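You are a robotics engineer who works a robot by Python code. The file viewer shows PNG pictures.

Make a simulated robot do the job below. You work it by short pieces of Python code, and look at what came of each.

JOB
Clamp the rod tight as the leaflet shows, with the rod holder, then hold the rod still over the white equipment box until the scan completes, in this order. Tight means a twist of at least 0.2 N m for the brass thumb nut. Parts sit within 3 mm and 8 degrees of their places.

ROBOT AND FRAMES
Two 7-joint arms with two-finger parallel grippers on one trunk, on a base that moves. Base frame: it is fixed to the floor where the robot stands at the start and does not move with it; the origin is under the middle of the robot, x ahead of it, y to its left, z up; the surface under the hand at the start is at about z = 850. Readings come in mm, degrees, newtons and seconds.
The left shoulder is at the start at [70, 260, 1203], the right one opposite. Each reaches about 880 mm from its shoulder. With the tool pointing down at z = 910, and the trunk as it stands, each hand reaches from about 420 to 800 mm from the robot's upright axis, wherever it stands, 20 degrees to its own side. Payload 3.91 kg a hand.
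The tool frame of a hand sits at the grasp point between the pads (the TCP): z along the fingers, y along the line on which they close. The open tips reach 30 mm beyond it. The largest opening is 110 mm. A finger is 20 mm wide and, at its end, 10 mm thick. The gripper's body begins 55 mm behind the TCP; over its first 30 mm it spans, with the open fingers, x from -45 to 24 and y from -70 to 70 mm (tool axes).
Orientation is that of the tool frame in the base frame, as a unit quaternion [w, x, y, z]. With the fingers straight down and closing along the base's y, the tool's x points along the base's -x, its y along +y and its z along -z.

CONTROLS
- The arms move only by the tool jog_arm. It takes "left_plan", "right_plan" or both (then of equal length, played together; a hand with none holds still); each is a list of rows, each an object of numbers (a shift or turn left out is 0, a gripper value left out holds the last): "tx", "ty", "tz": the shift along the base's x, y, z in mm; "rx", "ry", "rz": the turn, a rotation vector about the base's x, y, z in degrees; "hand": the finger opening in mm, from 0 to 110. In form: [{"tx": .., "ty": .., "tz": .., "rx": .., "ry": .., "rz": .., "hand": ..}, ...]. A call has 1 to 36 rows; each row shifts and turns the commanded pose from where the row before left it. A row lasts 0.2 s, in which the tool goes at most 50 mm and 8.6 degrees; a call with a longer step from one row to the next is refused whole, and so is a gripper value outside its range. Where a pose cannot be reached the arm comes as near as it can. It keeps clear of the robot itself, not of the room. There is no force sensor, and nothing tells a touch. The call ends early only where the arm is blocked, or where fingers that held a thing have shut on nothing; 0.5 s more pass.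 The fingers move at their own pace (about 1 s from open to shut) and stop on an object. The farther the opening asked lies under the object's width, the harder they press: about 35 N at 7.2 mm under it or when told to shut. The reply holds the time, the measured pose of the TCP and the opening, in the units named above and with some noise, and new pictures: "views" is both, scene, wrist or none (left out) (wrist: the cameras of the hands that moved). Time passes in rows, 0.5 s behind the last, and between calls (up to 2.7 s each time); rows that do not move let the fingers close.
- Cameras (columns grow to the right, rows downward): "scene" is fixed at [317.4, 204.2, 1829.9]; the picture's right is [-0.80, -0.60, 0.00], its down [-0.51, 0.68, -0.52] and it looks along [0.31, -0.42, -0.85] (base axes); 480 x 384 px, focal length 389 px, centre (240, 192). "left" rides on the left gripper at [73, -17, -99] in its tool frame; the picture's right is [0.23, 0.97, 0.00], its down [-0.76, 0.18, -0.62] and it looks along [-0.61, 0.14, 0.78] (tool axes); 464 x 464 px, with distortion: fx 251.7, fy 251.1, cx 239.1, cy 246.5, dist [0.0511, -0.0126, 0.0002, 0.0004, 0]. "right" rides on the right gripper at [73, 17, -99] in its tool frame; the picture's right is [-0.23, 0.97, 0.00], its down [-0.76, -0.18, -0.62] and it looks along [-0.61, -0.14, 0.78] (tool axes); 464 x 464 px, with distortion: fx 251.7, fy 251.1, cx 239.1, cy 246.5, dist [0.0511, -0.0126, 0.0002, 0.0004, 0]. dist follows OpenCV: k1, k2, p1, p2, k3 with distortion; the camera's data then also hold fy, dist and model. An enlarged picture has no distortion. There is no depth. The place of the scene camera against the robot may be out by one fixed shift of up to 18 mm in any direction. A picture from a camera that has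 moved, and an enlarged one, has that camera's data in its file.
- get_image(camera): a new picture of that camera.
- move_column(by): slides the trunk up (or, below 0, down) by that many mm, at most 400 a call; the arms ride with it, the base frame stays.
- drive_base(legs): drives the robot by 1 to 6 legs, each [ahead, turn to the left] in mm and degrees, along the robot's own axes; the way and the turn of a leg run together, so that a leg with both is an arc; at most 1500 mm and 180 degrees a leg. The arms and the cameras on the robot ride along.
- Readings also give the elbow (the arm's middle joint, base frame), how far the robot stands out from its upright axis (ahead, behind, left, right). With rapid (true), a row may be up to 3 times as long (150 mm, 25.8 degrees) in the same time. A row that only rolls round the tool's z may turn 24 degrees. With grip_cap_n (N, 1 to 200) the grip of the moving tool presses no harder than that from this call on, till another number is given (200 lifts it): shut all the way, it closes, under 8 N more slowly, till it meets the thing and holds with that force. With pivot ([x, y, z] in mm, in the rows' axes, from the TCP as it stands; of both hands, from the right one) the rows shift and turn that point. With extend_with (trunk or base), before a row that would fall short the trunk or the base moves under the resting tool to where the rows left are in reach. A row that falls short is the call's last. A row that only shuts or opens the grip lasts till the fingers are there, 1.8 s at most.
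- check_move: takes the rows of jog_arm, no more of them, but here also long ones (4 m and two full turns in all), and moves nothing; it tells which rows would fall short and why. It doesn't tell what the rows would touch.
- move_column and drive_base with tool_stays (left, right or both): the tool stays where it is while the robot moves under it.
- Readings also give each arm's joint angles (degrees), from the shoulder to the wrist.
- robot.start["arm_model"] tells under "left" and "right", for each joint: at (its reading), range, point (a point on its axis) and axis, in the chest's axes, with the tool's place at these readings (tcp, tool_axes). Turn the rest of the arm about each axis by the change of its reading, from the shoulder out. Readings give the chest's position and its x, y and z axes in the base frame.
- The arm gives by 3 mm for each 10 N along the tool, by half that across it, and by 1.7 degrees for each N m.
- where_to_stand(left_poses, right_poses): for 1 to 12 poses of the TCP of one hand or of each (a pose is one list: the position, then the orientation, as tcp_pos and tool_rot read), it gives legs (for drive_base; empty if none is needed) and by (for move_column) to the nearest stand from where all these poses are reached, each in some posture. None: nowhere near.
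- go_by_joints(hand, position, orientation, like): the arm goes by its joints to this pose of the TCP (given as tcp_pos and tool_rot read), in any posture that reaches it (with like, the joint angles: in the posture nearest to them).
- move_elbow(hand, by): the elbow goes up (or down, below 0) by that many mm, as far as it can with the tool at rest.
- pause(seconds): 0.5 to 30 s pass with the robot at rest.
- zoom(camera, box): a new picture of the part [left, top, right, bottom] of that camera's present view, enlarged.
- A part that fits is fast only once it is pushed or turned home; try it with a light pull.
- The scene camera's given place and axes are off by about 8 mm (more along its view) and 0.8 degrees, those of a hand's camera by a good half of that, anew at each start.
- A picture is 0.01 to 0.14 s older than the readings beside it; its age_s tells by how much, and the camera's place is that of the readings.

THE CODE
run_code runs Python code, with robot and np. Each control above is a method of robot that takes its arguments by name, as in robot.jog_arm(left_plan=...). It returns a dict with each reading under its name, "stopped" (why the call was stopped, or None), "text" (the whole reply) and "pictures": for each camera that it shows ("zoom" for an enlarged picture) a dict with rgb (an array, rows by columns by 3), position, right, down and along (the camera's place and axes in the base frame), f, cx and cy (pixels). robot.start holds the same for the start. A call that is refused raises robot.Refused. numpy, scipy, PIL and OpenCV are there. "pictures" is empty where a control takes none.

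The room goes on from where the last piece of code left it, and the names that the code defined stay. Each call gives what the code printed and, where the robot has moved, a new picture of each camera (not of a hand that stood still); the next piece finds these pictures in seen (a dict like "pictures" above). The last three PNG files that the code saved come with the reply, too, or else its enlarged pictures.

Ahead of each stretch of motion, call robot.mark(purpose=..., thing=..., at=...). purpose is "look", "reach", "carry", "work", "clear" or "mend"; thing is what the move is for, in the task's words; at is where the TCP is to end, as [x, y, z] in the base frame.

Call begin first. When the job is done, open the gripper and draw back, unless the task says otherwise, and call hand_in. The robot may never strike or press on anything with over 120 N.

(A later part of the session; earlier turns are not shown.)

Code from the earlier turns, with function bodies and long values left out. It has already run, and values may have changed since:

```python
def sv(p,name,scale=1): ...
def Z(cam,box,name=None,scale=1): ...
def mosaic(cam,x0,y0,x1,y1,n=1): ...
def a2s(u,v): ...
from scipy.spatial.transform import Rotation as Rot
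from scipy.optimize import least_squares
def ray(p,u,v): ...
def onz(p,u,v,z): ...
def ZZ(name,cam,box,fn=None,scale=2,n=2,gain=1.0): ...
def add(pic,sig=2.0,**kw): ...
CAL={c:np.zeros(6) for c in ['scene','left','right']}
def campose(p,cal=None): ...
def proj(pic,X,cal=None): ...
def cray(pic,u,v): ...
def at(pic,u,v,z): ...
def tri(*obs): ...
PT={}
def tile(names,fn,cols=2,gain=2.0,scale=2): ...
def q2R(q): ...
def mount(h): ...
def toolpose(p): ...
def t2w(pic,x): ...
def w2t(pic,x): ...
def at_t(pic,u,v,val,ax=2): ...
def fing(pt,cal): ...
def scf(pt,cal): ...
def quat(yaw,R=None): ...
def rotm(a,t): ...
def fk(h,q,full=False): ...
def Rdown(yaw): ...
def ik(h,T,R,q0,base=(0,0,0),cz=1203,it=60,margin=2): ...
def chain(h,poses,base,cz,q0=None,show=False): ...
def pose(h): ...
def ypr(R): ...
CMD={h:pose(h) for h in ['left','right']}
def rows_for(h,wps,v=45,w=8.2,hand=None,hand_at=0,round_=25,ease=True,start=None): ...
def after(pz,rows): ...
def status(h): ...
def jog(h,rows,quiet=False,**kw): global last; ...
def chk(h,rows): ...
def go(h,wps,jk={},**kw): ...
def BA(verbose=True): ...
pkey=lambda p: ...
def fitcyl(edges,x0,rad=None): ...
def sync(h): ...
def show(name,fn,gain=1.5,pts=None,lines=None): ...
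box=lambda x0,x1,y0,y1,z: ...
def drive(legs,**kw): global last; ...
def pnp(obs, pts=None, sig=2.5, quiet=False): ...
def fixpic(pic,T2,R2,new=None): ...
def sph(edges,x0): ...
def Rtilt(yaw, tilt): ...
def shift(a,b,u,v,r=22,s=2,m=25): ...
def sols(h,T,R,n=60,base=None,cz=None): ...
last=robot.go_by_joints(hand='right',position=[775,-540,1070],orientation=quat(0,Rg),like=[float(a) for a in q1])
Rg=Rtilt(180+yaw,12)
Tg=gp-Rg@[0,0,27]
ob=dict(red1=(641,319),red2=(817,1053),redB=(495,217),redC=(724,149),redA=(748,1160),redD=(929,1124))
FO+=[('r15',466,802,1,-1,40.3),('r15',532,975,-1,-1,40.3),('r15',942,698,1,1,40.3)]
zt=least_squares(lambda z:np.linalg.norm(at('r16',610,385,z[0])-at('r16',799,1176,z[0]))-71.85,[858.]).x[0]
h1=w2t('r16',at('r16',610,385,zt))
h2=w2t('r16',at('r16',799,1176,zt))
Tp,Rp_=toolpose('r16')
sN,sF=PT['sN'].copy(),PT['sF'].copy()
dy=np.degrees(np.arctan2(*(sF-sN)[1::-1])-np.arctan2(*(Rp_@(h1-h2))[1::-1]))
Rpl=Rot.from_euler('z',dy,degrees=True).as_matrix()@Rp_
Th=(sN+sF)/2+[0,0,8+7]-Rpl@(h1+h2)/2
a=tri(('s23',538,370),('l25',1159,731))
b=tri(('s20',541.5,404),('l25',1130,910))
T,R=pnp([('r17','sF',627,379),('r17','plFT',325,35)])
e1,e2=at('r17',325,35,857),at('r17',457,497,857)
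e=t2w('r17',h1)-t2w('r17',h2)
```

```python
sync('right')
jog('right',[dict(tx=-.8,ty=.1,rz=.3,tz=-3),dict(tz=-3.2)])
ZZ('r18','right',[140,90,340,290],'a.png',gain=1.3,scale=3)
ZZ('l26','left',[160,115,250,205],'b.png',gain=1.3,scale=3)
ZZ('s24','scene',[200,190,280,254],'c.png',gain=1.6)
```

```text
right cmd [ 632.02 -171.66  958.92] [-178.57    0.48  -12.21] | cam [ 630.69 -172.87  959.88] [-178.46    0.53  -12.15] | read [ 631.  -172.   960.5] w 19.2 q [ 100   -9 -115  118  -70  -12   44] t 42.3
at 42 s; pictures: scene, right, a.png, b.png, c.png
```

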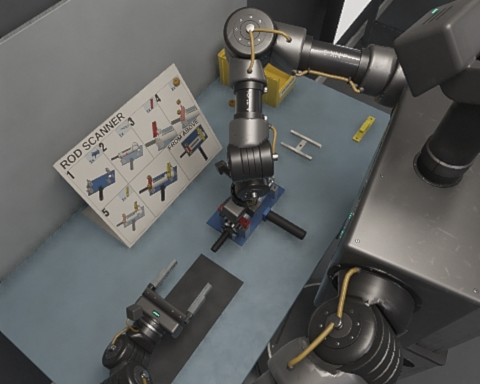

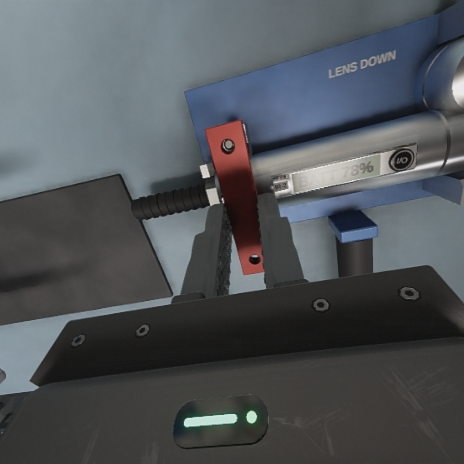

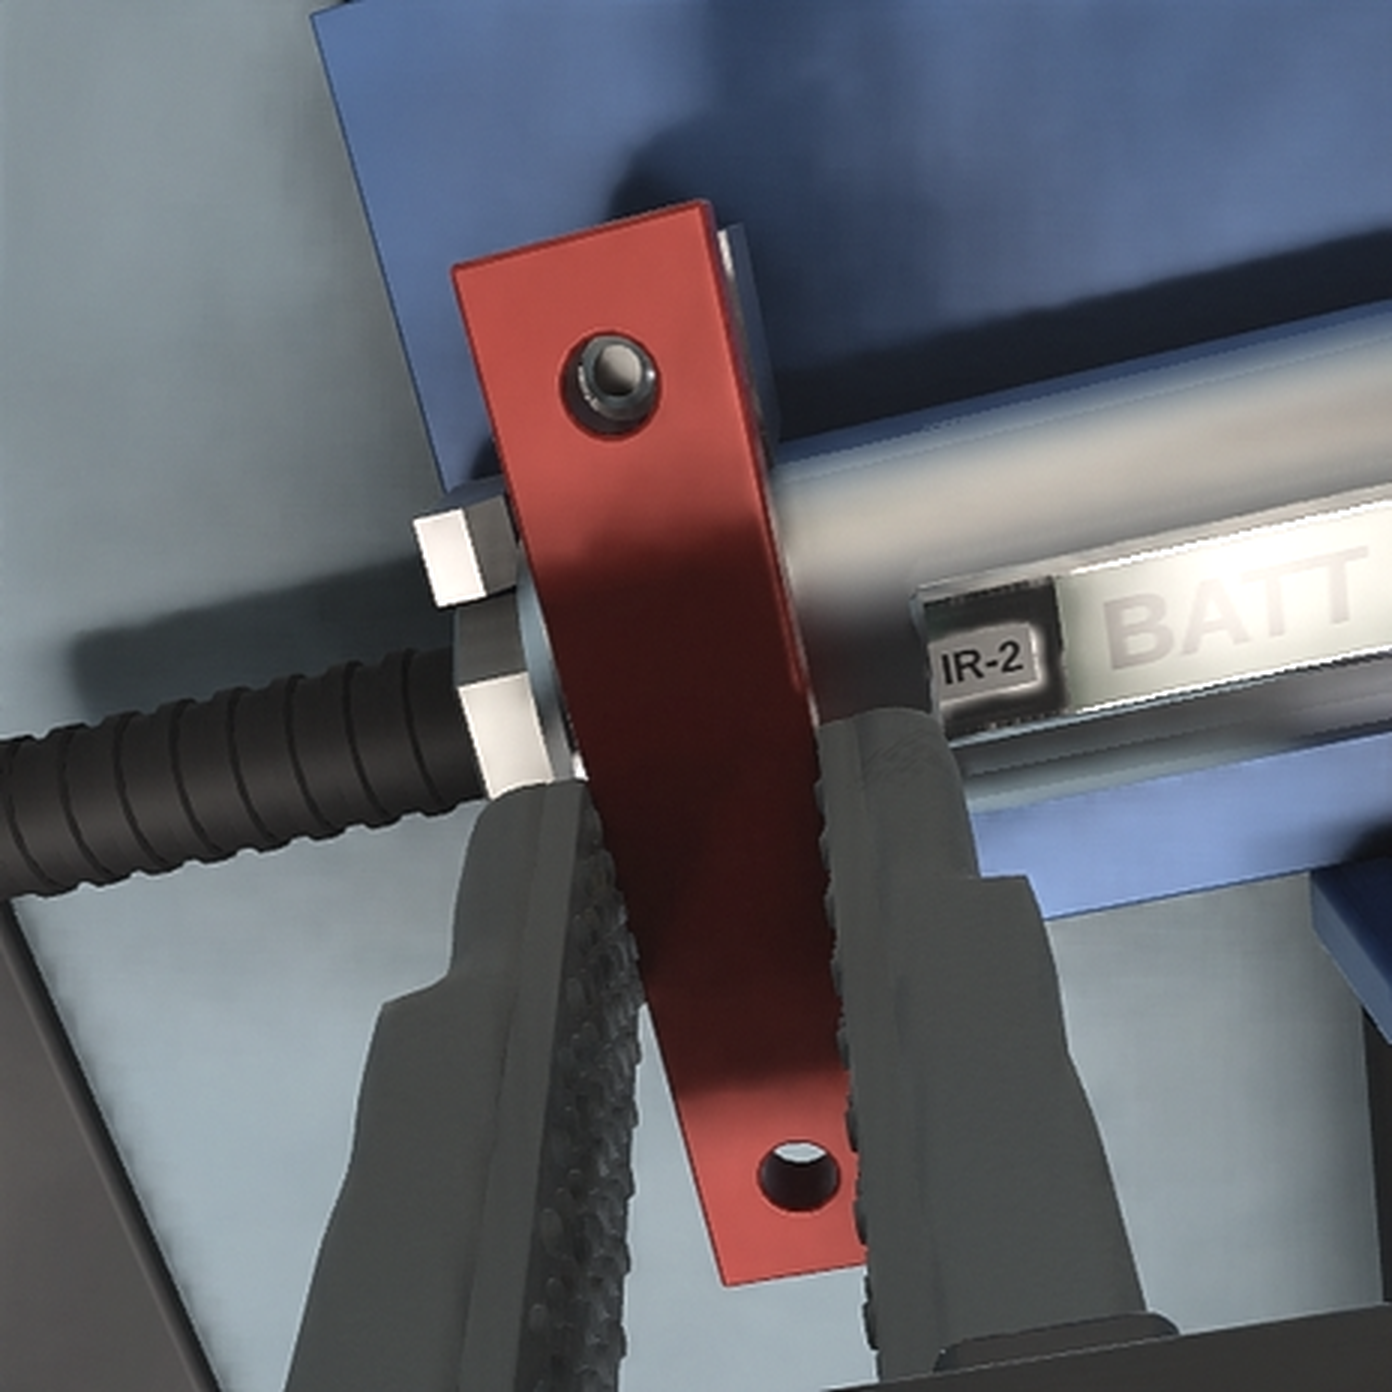

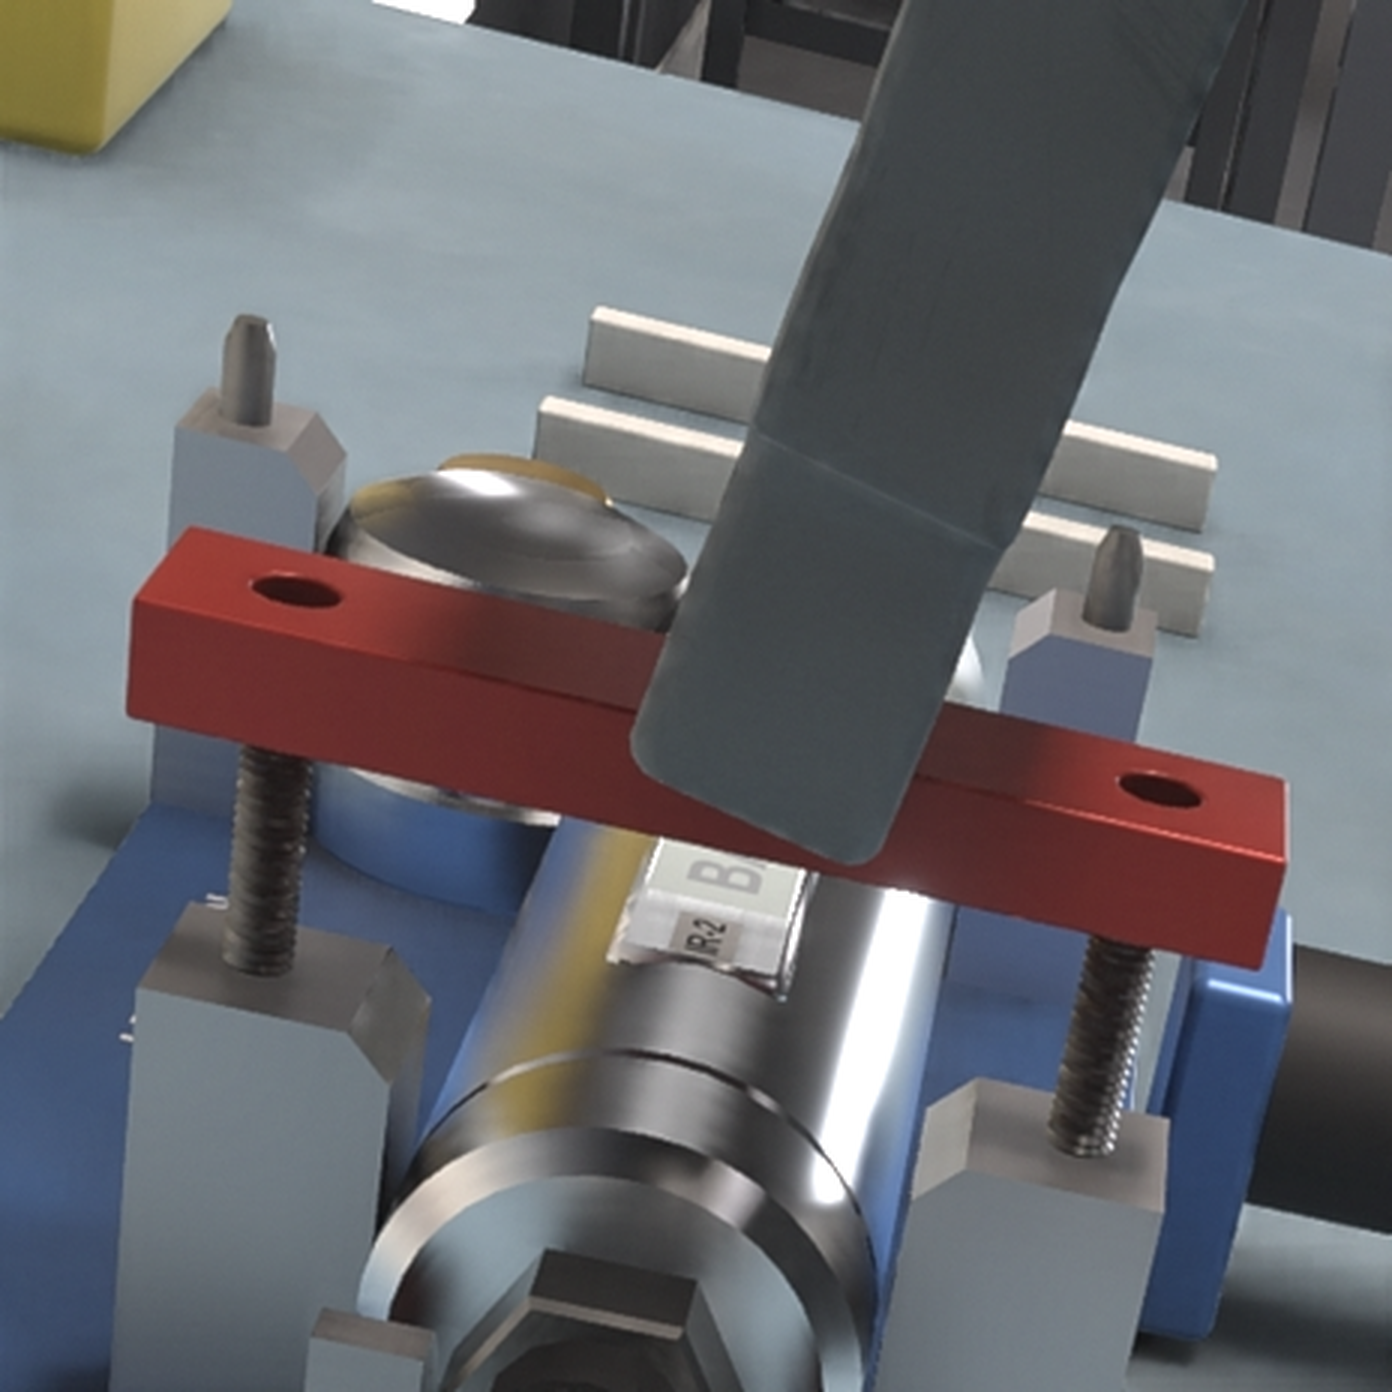

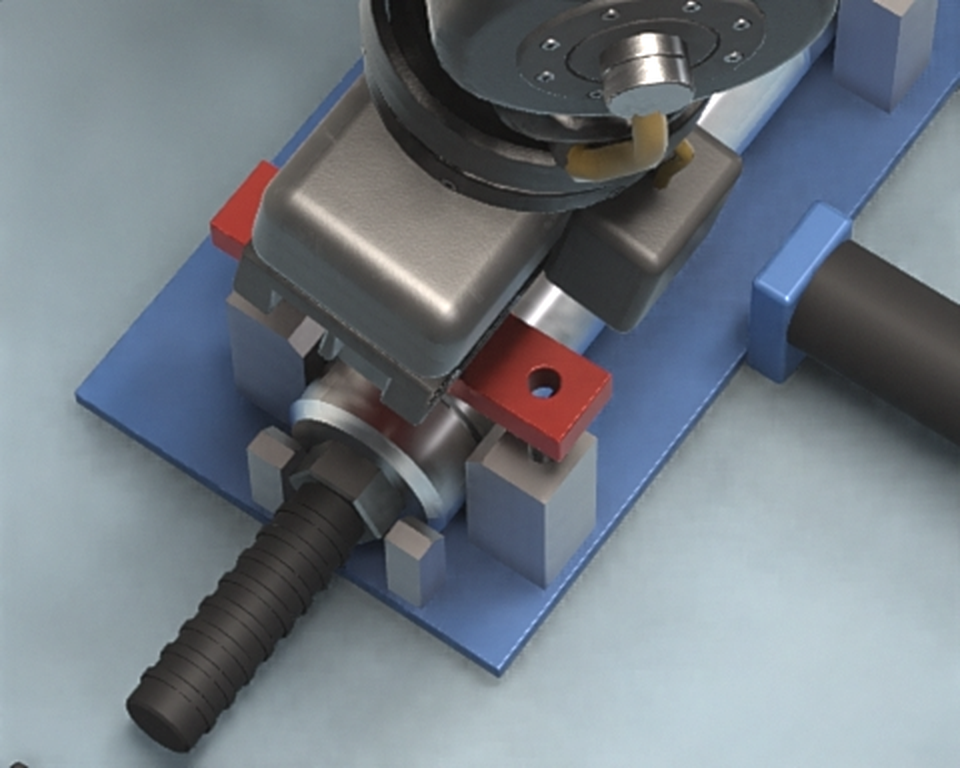

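```python
a=tri(('r18',610,385),('l26',296,590));b=tri(('r18',618,370),('l26',279,714));eF=a[0]-b[0]
a=tri(('s24',545,381),('l26',1160,789));b=tri(('s20',541.5,404),('l26',1129,910));eN=a[0]-b[0];print(eF,eN)
e=(eF+eN)/2
sync('right')
jog('right',[dict(tx=-.8*e[0],ty=-.8*e[1],tz=-.7),dict(tz=-2),dict(tz=-3),dict(tz=-3)])
ZZ('r19','right',[140,90,340,290],'a.png',gain=1.3,scale=2)
ZZ('l27','left',[160,115,250,205],'b.png',gain=1.3,scale=3)
```

```text
[-0.35 -0.37 10.25] [-0.46 -0.52 10.49]
right cmd [ 631.01 -172.52  951.18] [-178.46    0.53  -12.15] | cam [ 633.01 -171.98  950.08] [-178.31    0.62  -12.28] | read [ 630.2 -170.1  950.8] w 19.2 q [  99   -9 -116  117  -69  -13   43] t 43.4
at 43 s; pictures: scene, right, a.png, b.png
```

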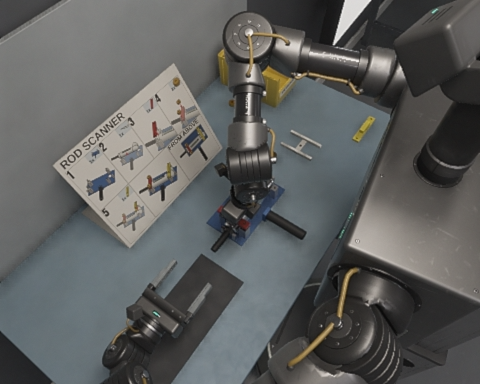

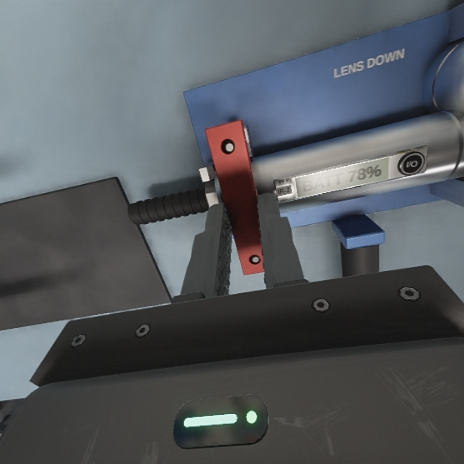

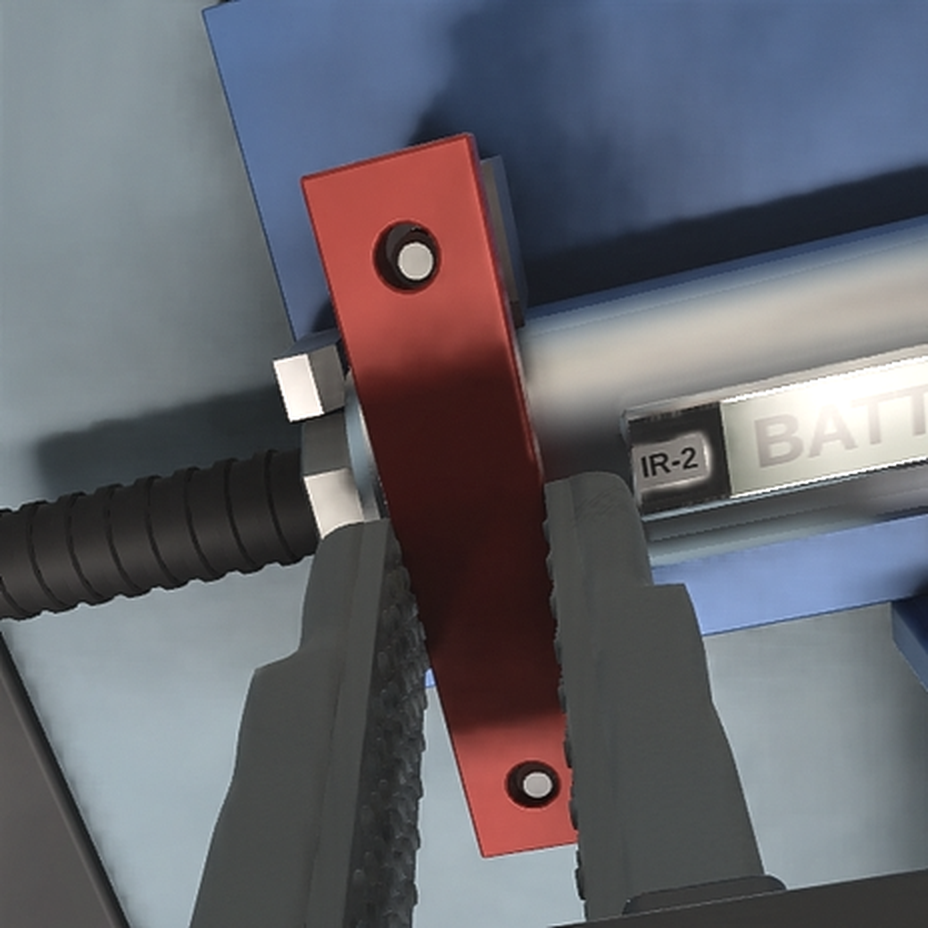

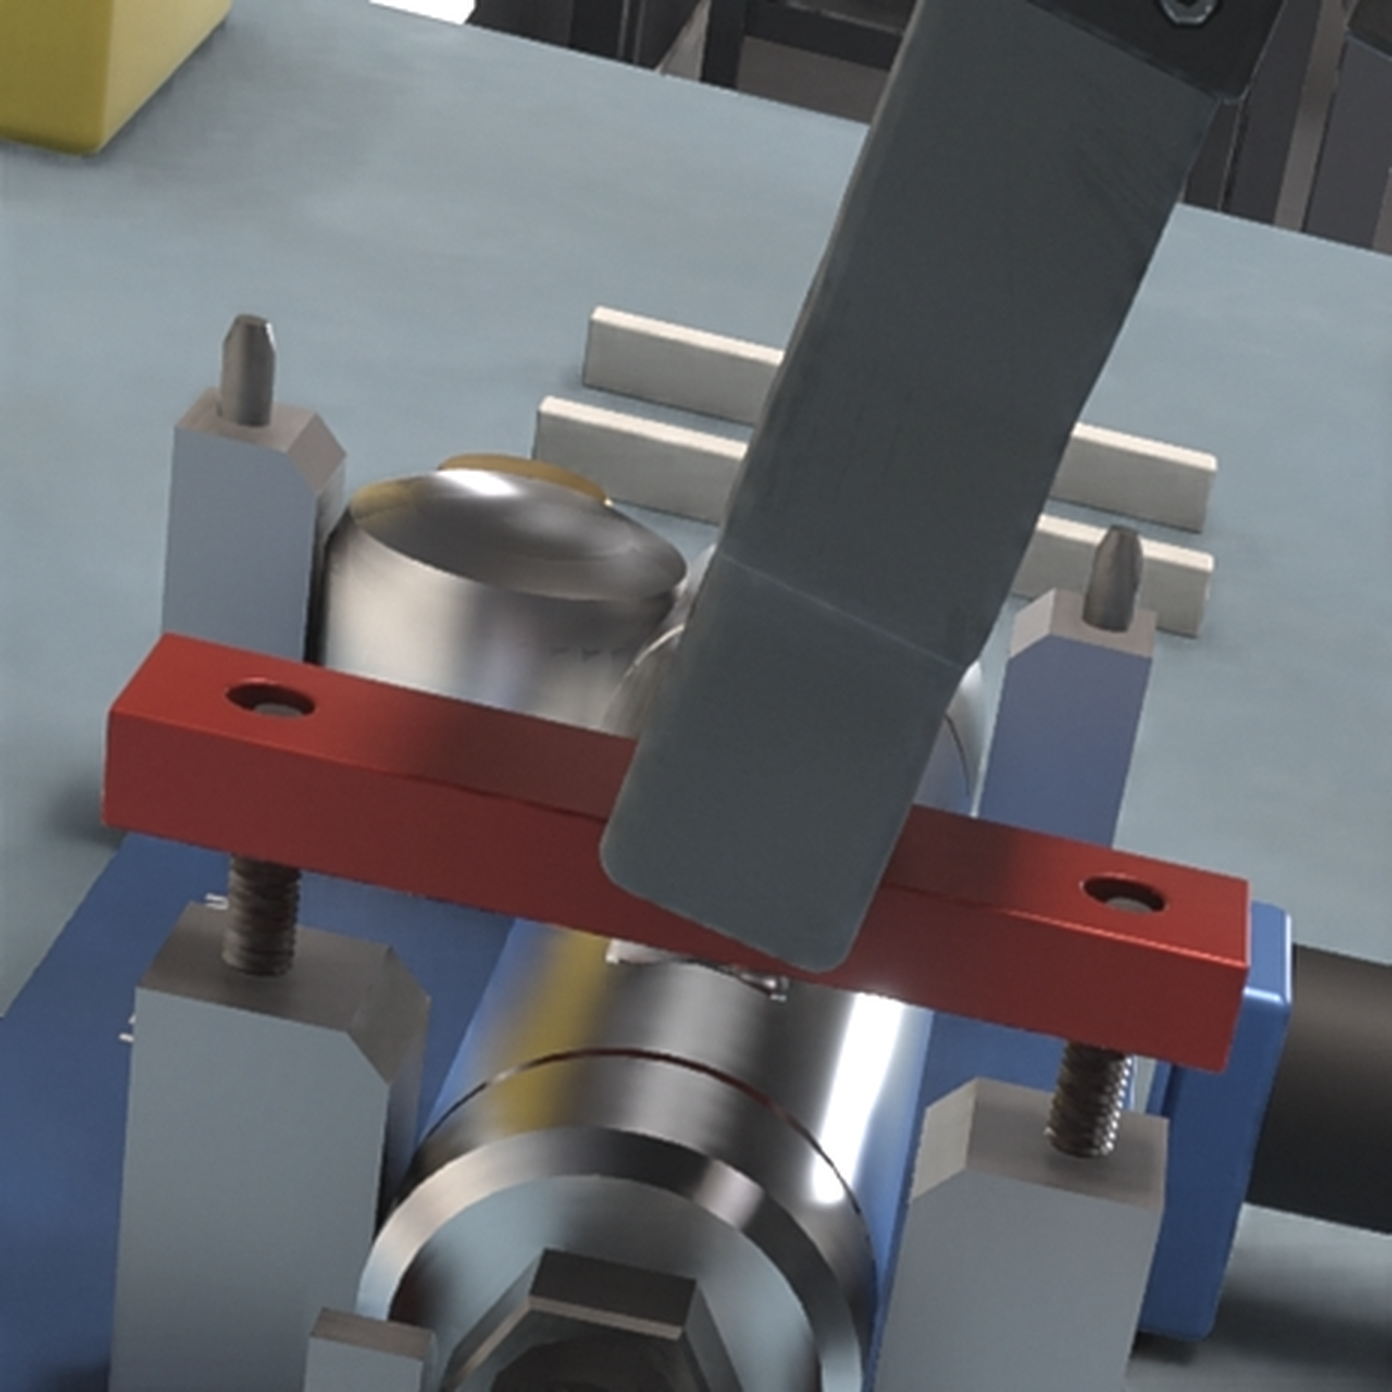

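```python
sync('right')
jog('right',[dict(tx=-.4,ty=-.3,tz=-3),dict(tz=-4.5),dict(tz=-4.5),dict(tz=-2),dict(tz=-1.3)])
ZZ('r20','right',[140,90,340,290],'a.png',gain=1.3,scale=2)
ZZ('l28','left',[160,115,250,205],'b.png',gain=1.3,scale=3)
```

```text
right cmd [ 632.61 -172.28  934.78] [-178.31    0.62  -12.28] | cam [ 631.28 -172.63  938.26] [-178.29    0.71  -12.21] | read [ 632.3 -171.3  936.8] w 19.2 q [  98   -9 -117  116  -69  -15   42] t 44.5
at 45 s; pictures: scene, right, a.png, b.png
```

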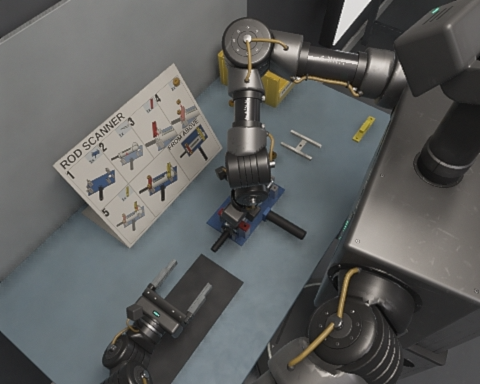

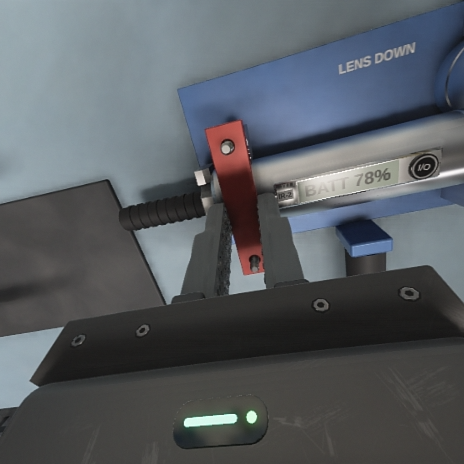

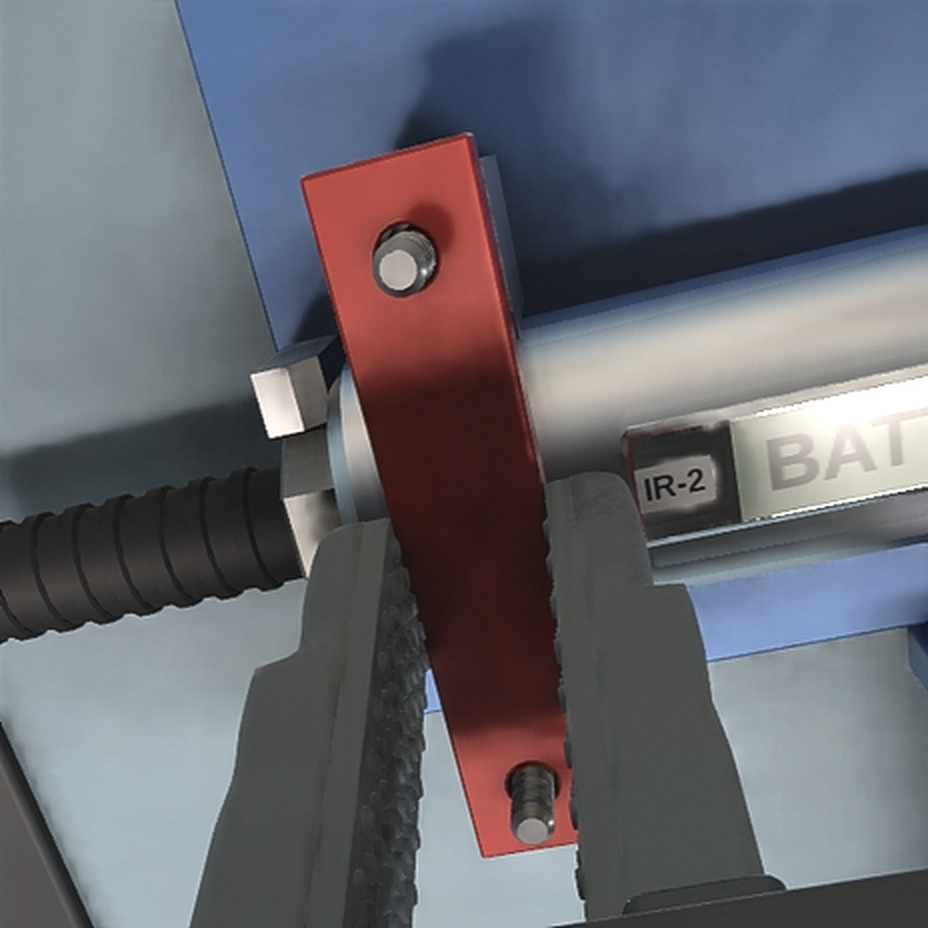

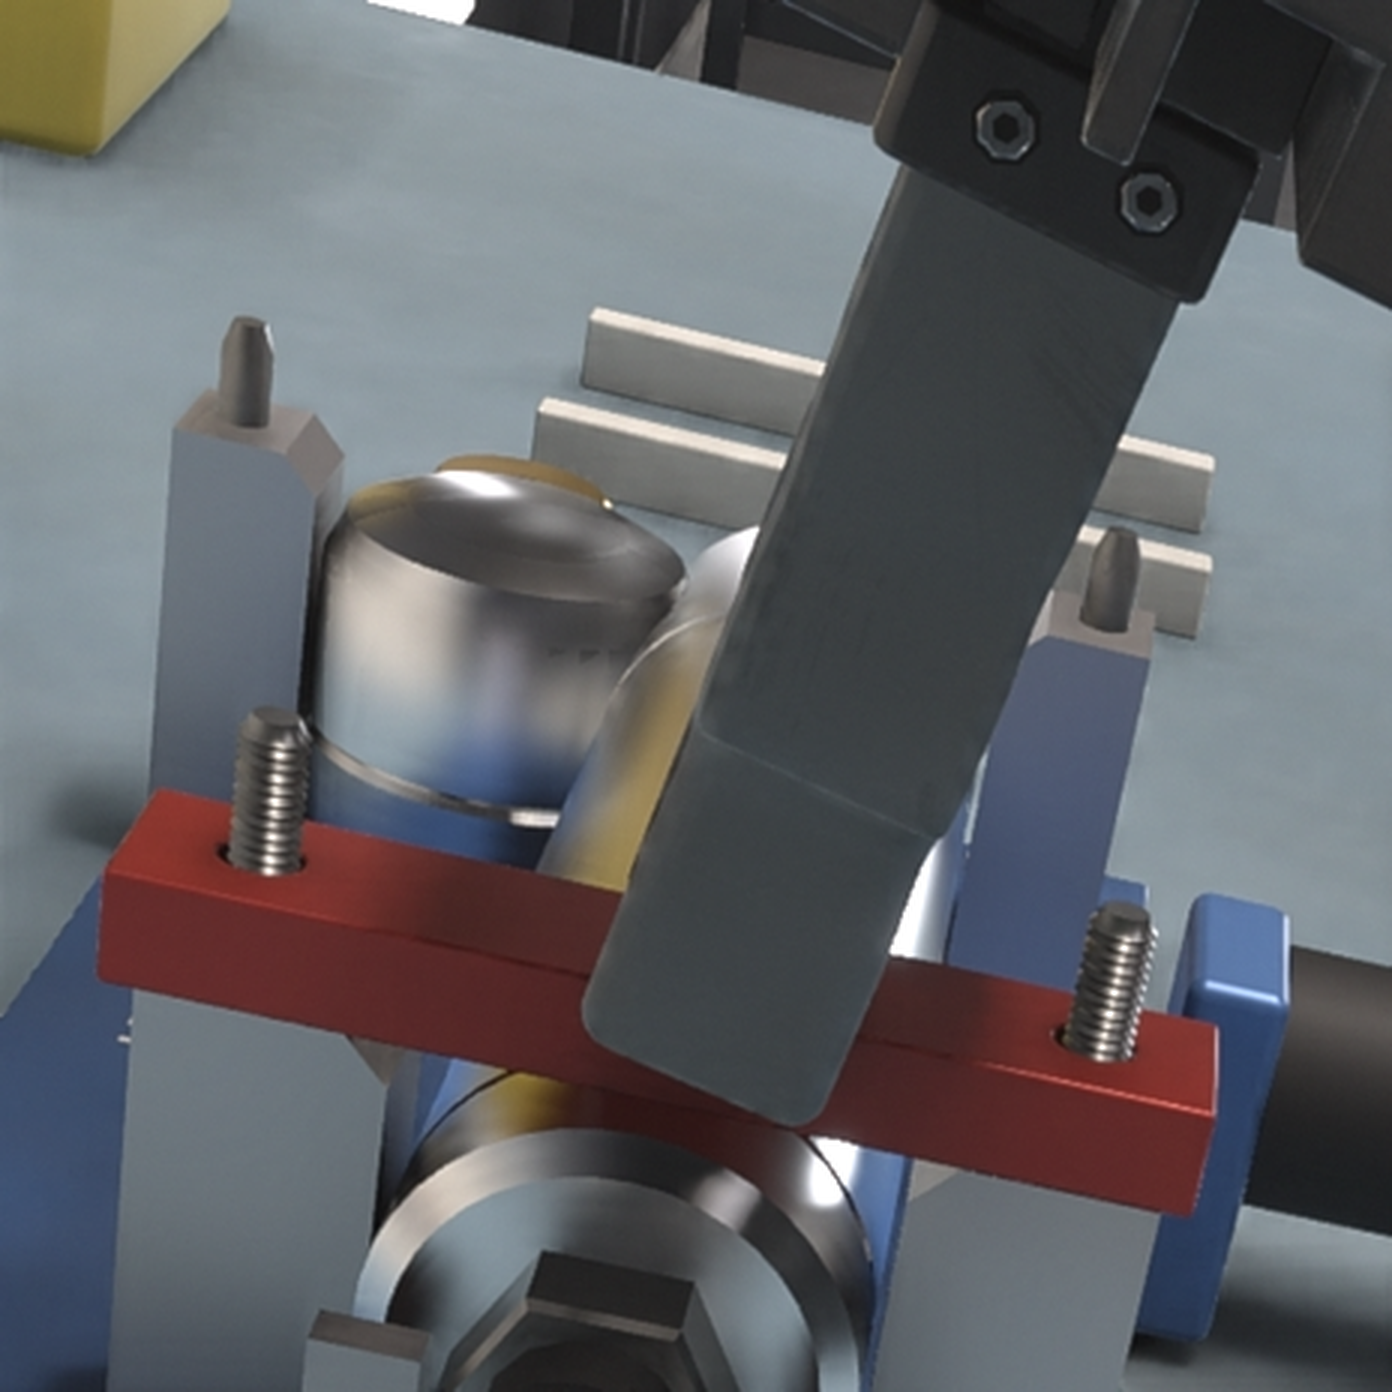

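```python
robot.mark(purpose='clear',thing='red bar',at=[628,-173,980])
sync('right');T0,R0=CMD['right']
jog('right',[dict(hand=42)],quiet=True)
n1=PT['nut1']
robot.mark(purpose='reach',thing='brass thumb nut',at=[float(n1[0]),float(n1[1]),886])
go('right',[(T0+[-3,-3,40],R0),([690,-400,978],260),([n1[0],n1[1],945],270),([n1[0],n1[1],912],270)],v=40,round_=12)
ZZ('r21','right',[160,110,320,270],'a.png',gain=1.3,scale=2)
ZZ('s25','scene',[200,190,280,254],'c.png',gain=1.6)
ZZ('l29','left',[160,115,250,205],'b.png',gain=1.3,scale=3)
```

```text
right cmd [ 698.09 -441.6   912.  ] [-90.  -0.  -0.] | cam [ 697.71 -440.52  908.14] [-90.1    0.03  -0.08] | read [ 698.3 -440.8  907.4] w 41.8 q [  95   40 -125  123  -61  -14  -92] t 48.7
at 49 s; pictures: scene, right, a.png, c.png, b.png
```

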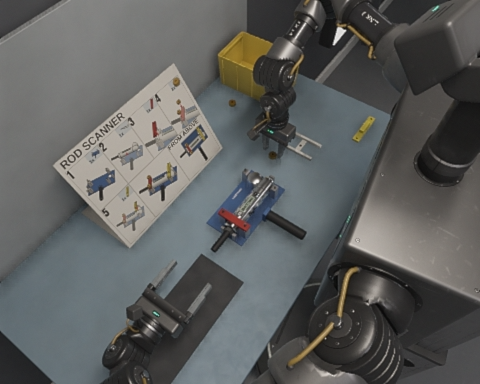

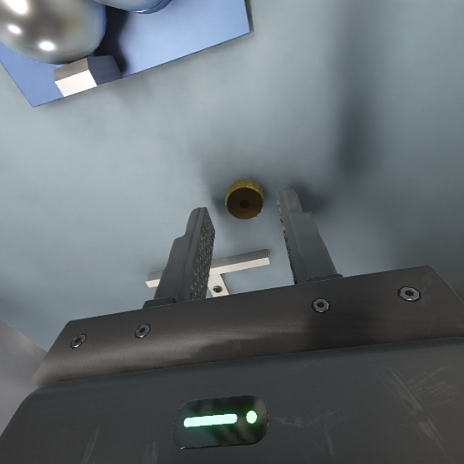

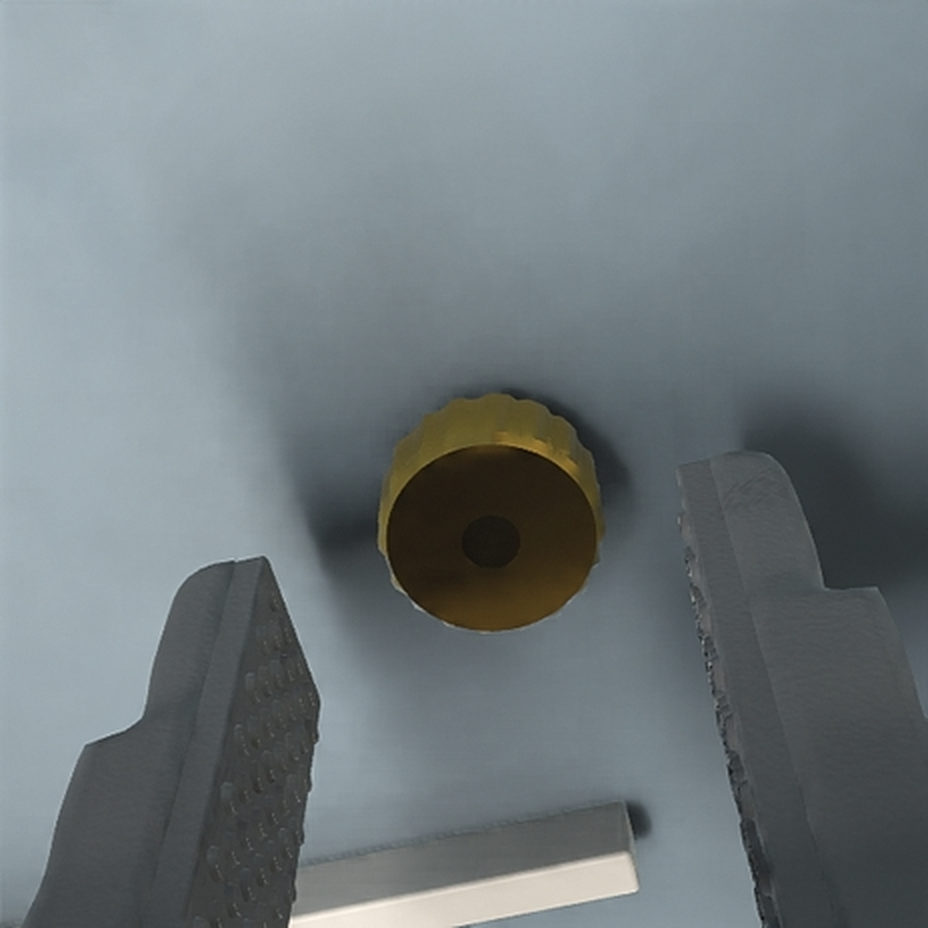

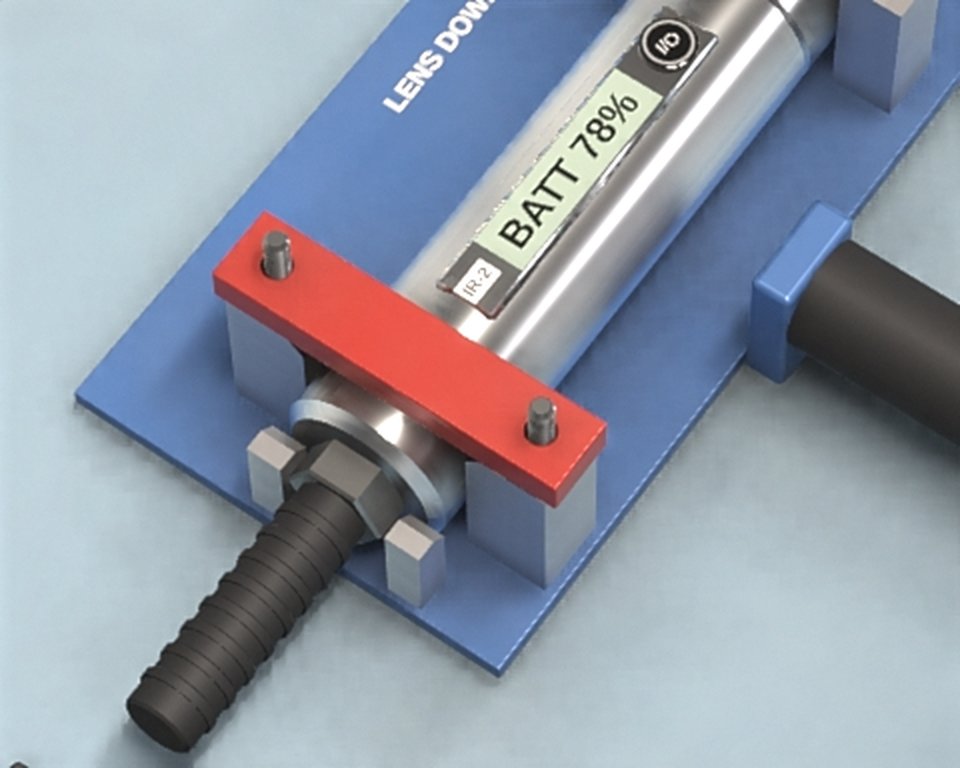

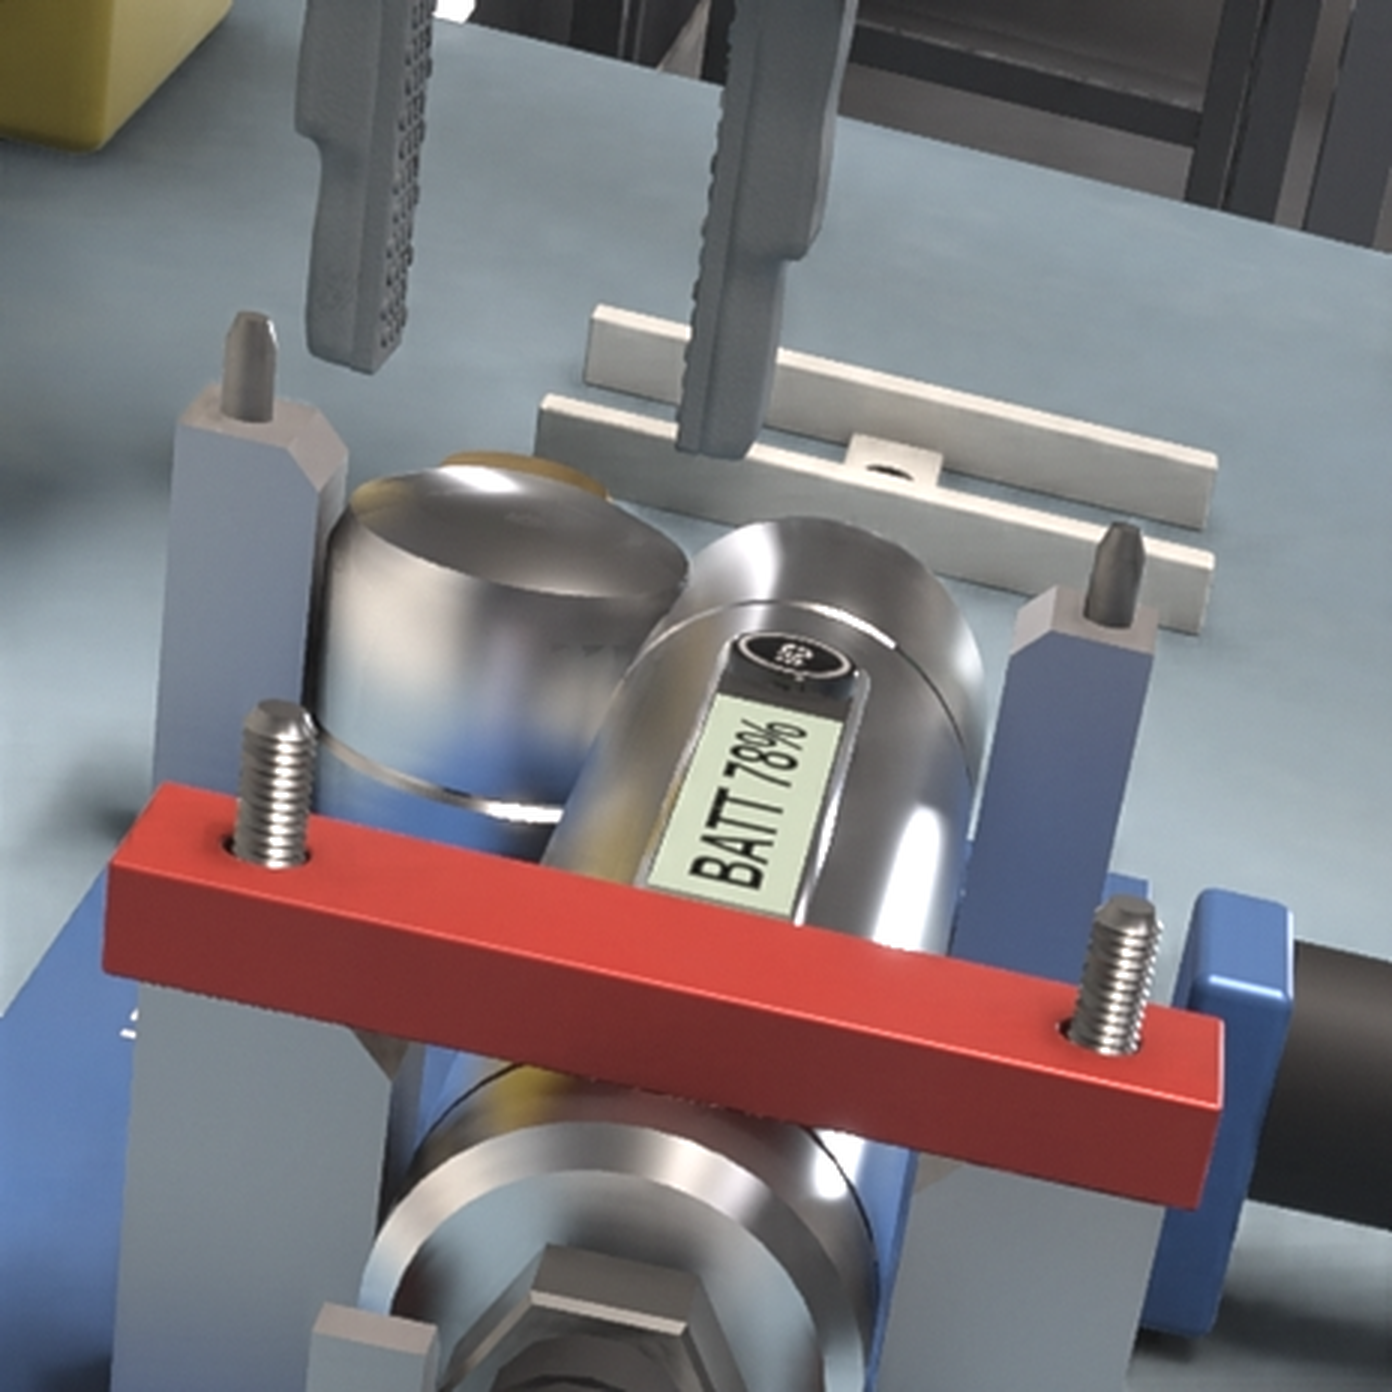

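```python
ZZ('r22','right',[0,0,300,300],'a.png',gain=1.3,scale=3)
p=at('r21',491,541,865);print(p,w2t('r21',p),'dia',np.linalg.norm(at('r21',387,548,865)-at('r21',596,535,865)),'hole',np.linalg.norm(at('r21',462,543,865)-at('r21',520,539,865)))
sync('right')
go('right',[([p[0],p[1],885.0],270)],v=10)
ZZ('r23','right',[160,110,320,270],'b.png',gain=1.5,scale=2)
```

```text
[ 697.85 -441.82  865.  ] [-1.32  0.07 43.14] dia 23.719330108782053 hole 6.584074819663604
right cmd [ 697.85 -441.82  885.  ] [-90.  -0.   0.] | cam [ 697.6  -441.05  884.37] [-90.11  -0.05   0.03] | read [ 697.3 -440.8  884.8] w 41.8 q [  91   40 -125  120  -59  -16  -94] t 49.8
at 50 s; pictures: scene, right, a.png, b.png
```

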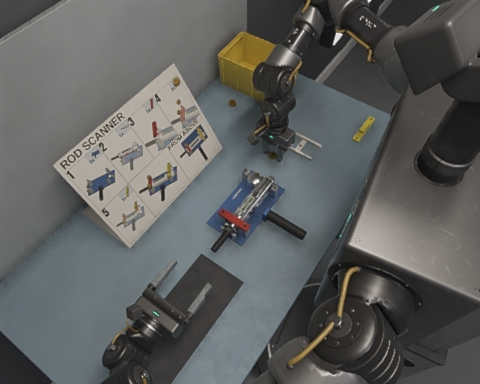

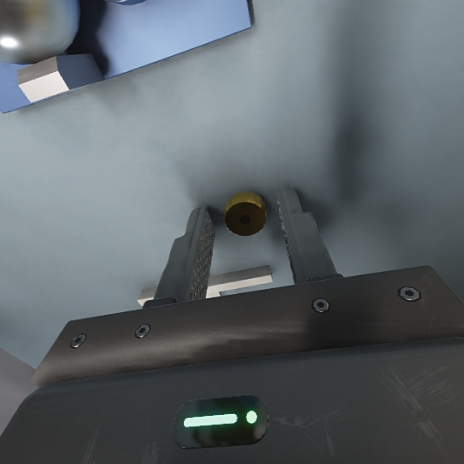

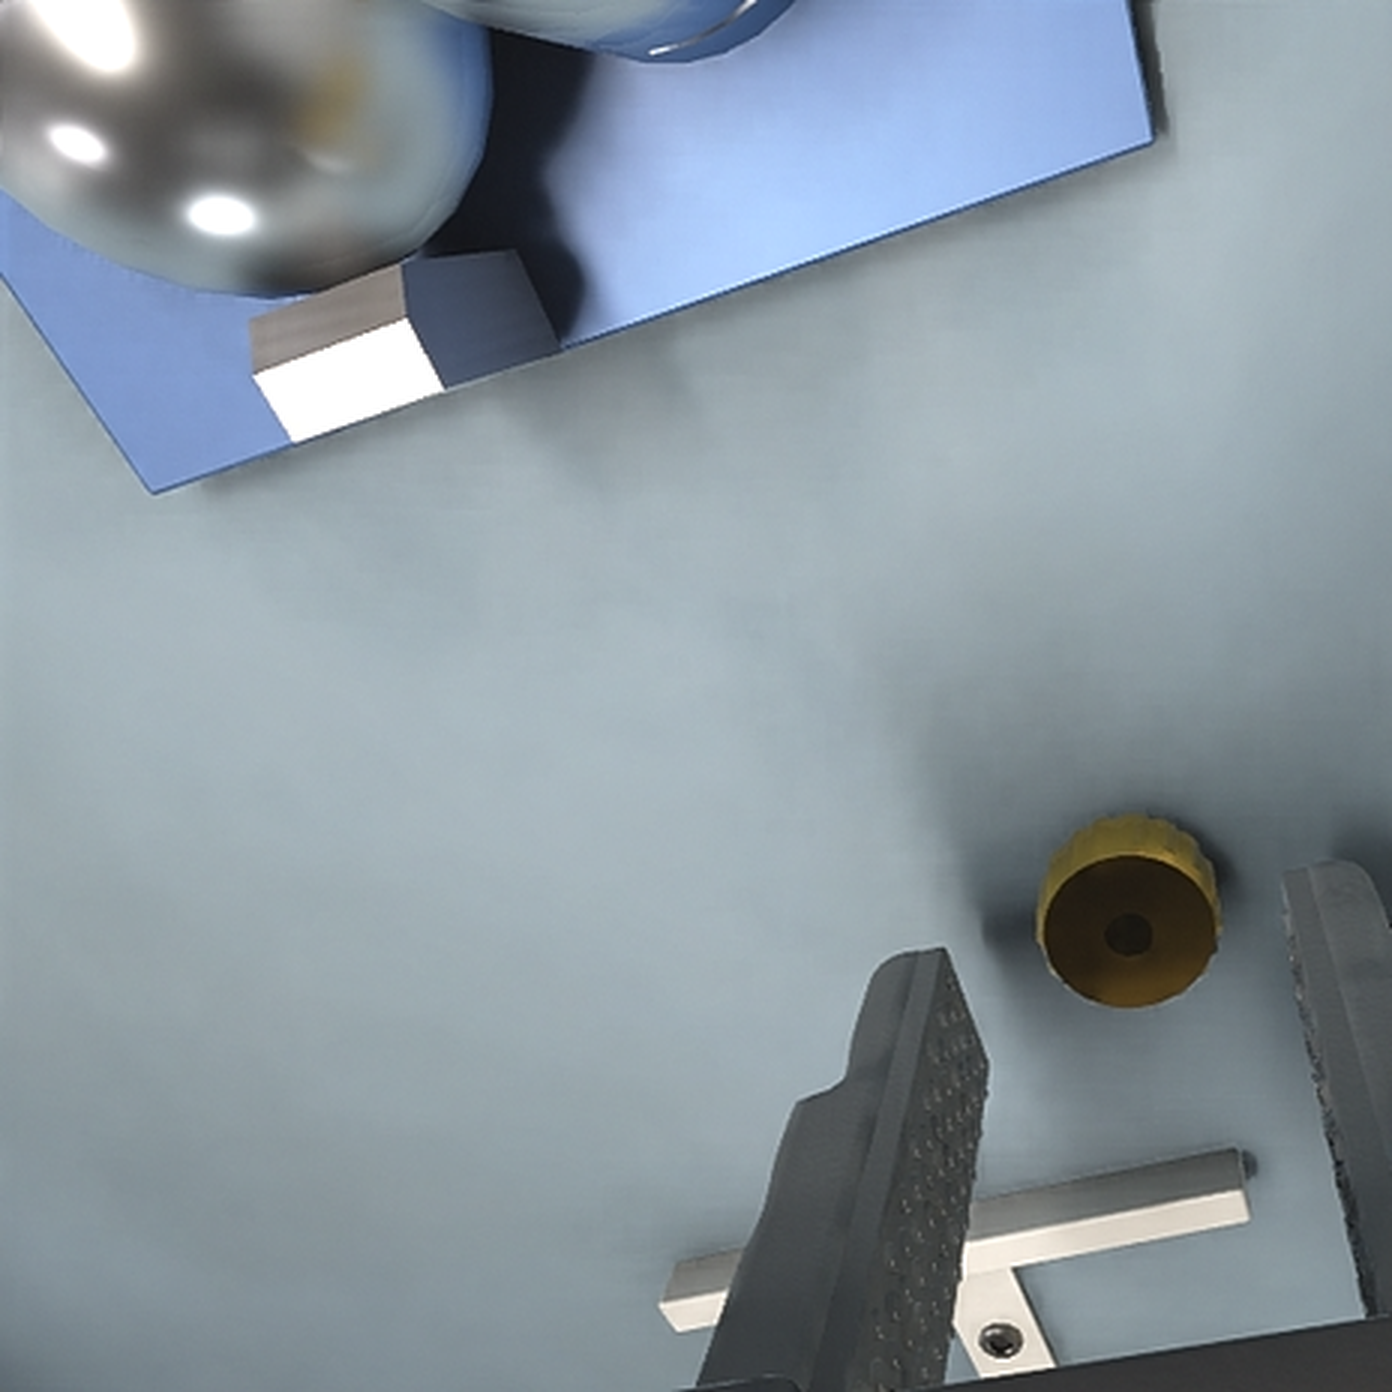

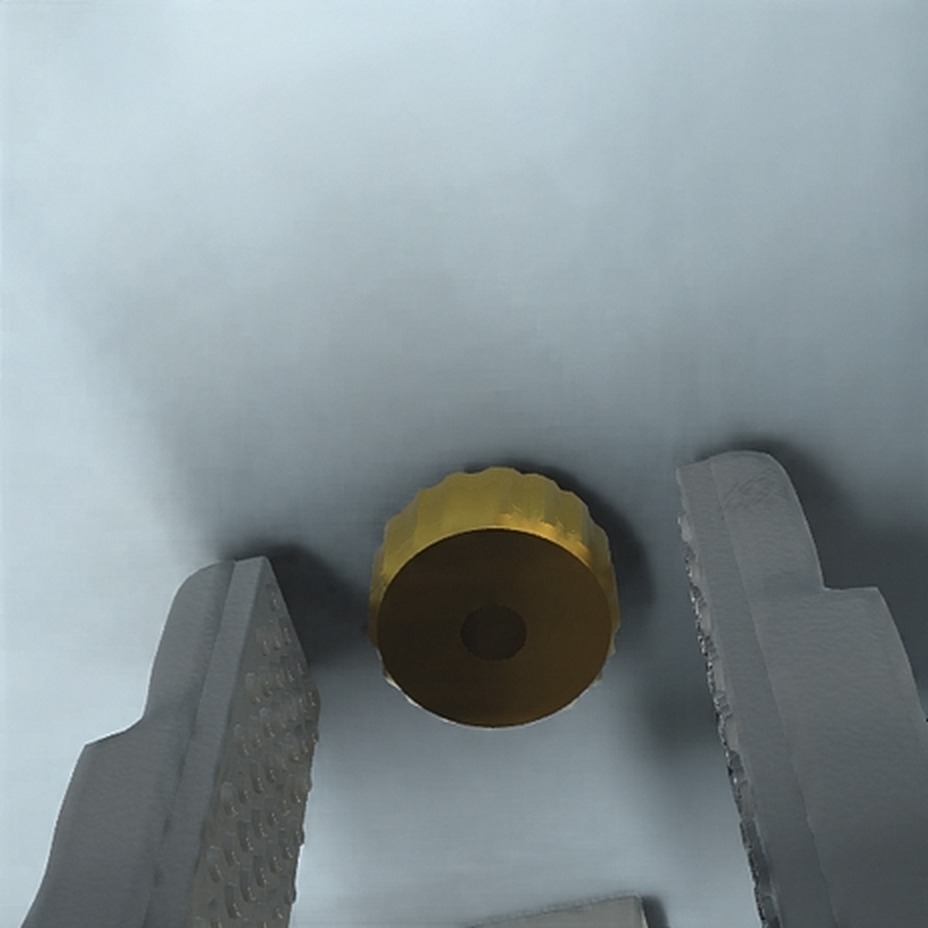

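```python
p=at('r23',494,632,865);nt=w2t('r23',p);print(p,nt,np.linalg.norm(at('r23',377,640,865)-at('r23',612,626,865)))
rows=[dict(hand=0)]
if abs(nt[0])>.5: rows=[dict(ty=float(nt[0]))]+rows
jog('right',rows,grip_cap_n=20)
ZZ('r24','right',[160,110,320,270],'c.png',gain=1.5,scale=2)
sync('right');T0,R0=CMD['right'];nz=T0[2]-865;print('nut top in tool',nz)
sN=PT['sN']
robot.mark(purpose='carry',thing='brass thumb nut',at=[float(sN[0]),float(sN[1]),float(sN[2]+14+nz)])
zh=sN[2]+14.5+nz+5
go('right',[(T0+[0,0,60],275),([680,-390,985],295),([sN[0]+3,sN[1]-10,zh+14],375),([sN[0],sN[1],zh],380)],v=40,round_=12)
print([l for l in last['text'].split('\n') if 'allow' in l])
ZZ('r25','right',[160,110,320,270],'a.png',gain=1.5,scale=2)
ZZ('l30','left',[160,115,250,205],'b.png',gain=1.3,scale=3)
ZZ('s26','scene',[200,190,280,254])
```

```text
[ 698.44 -439.48  865.  ] [ 1.58  0.85 19.37] 23.396457989933815
right cmd [ 697.85 -440.24  885.  ] [-90.  -0.   0.] | cam [ 697.35 -441.28  885.15] [-90.2    0.04  -0.  ] | read [ 698.1 -439.7  885.6] w 24.4 q [  91   40 -125  120  -59  -16  -93] t 51.9
nut top in tool 20.15358146833853
right cmd [ 605.81 -172.21  962.23] [20. -0.  0.] | cam [ 604.84 -171.82  962.95] [20.28  0.19  0.14] | read [ 606.6 -170.5  963.5] w 24.4 q [ 100   -5 -113  116  -64   -2 -161] t 55.6
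["right joints allow a turn about the tool's z of: [330.0, -10.0]"]
at 56 s; pictures: scene, right, c.png, a.png, b.png
```

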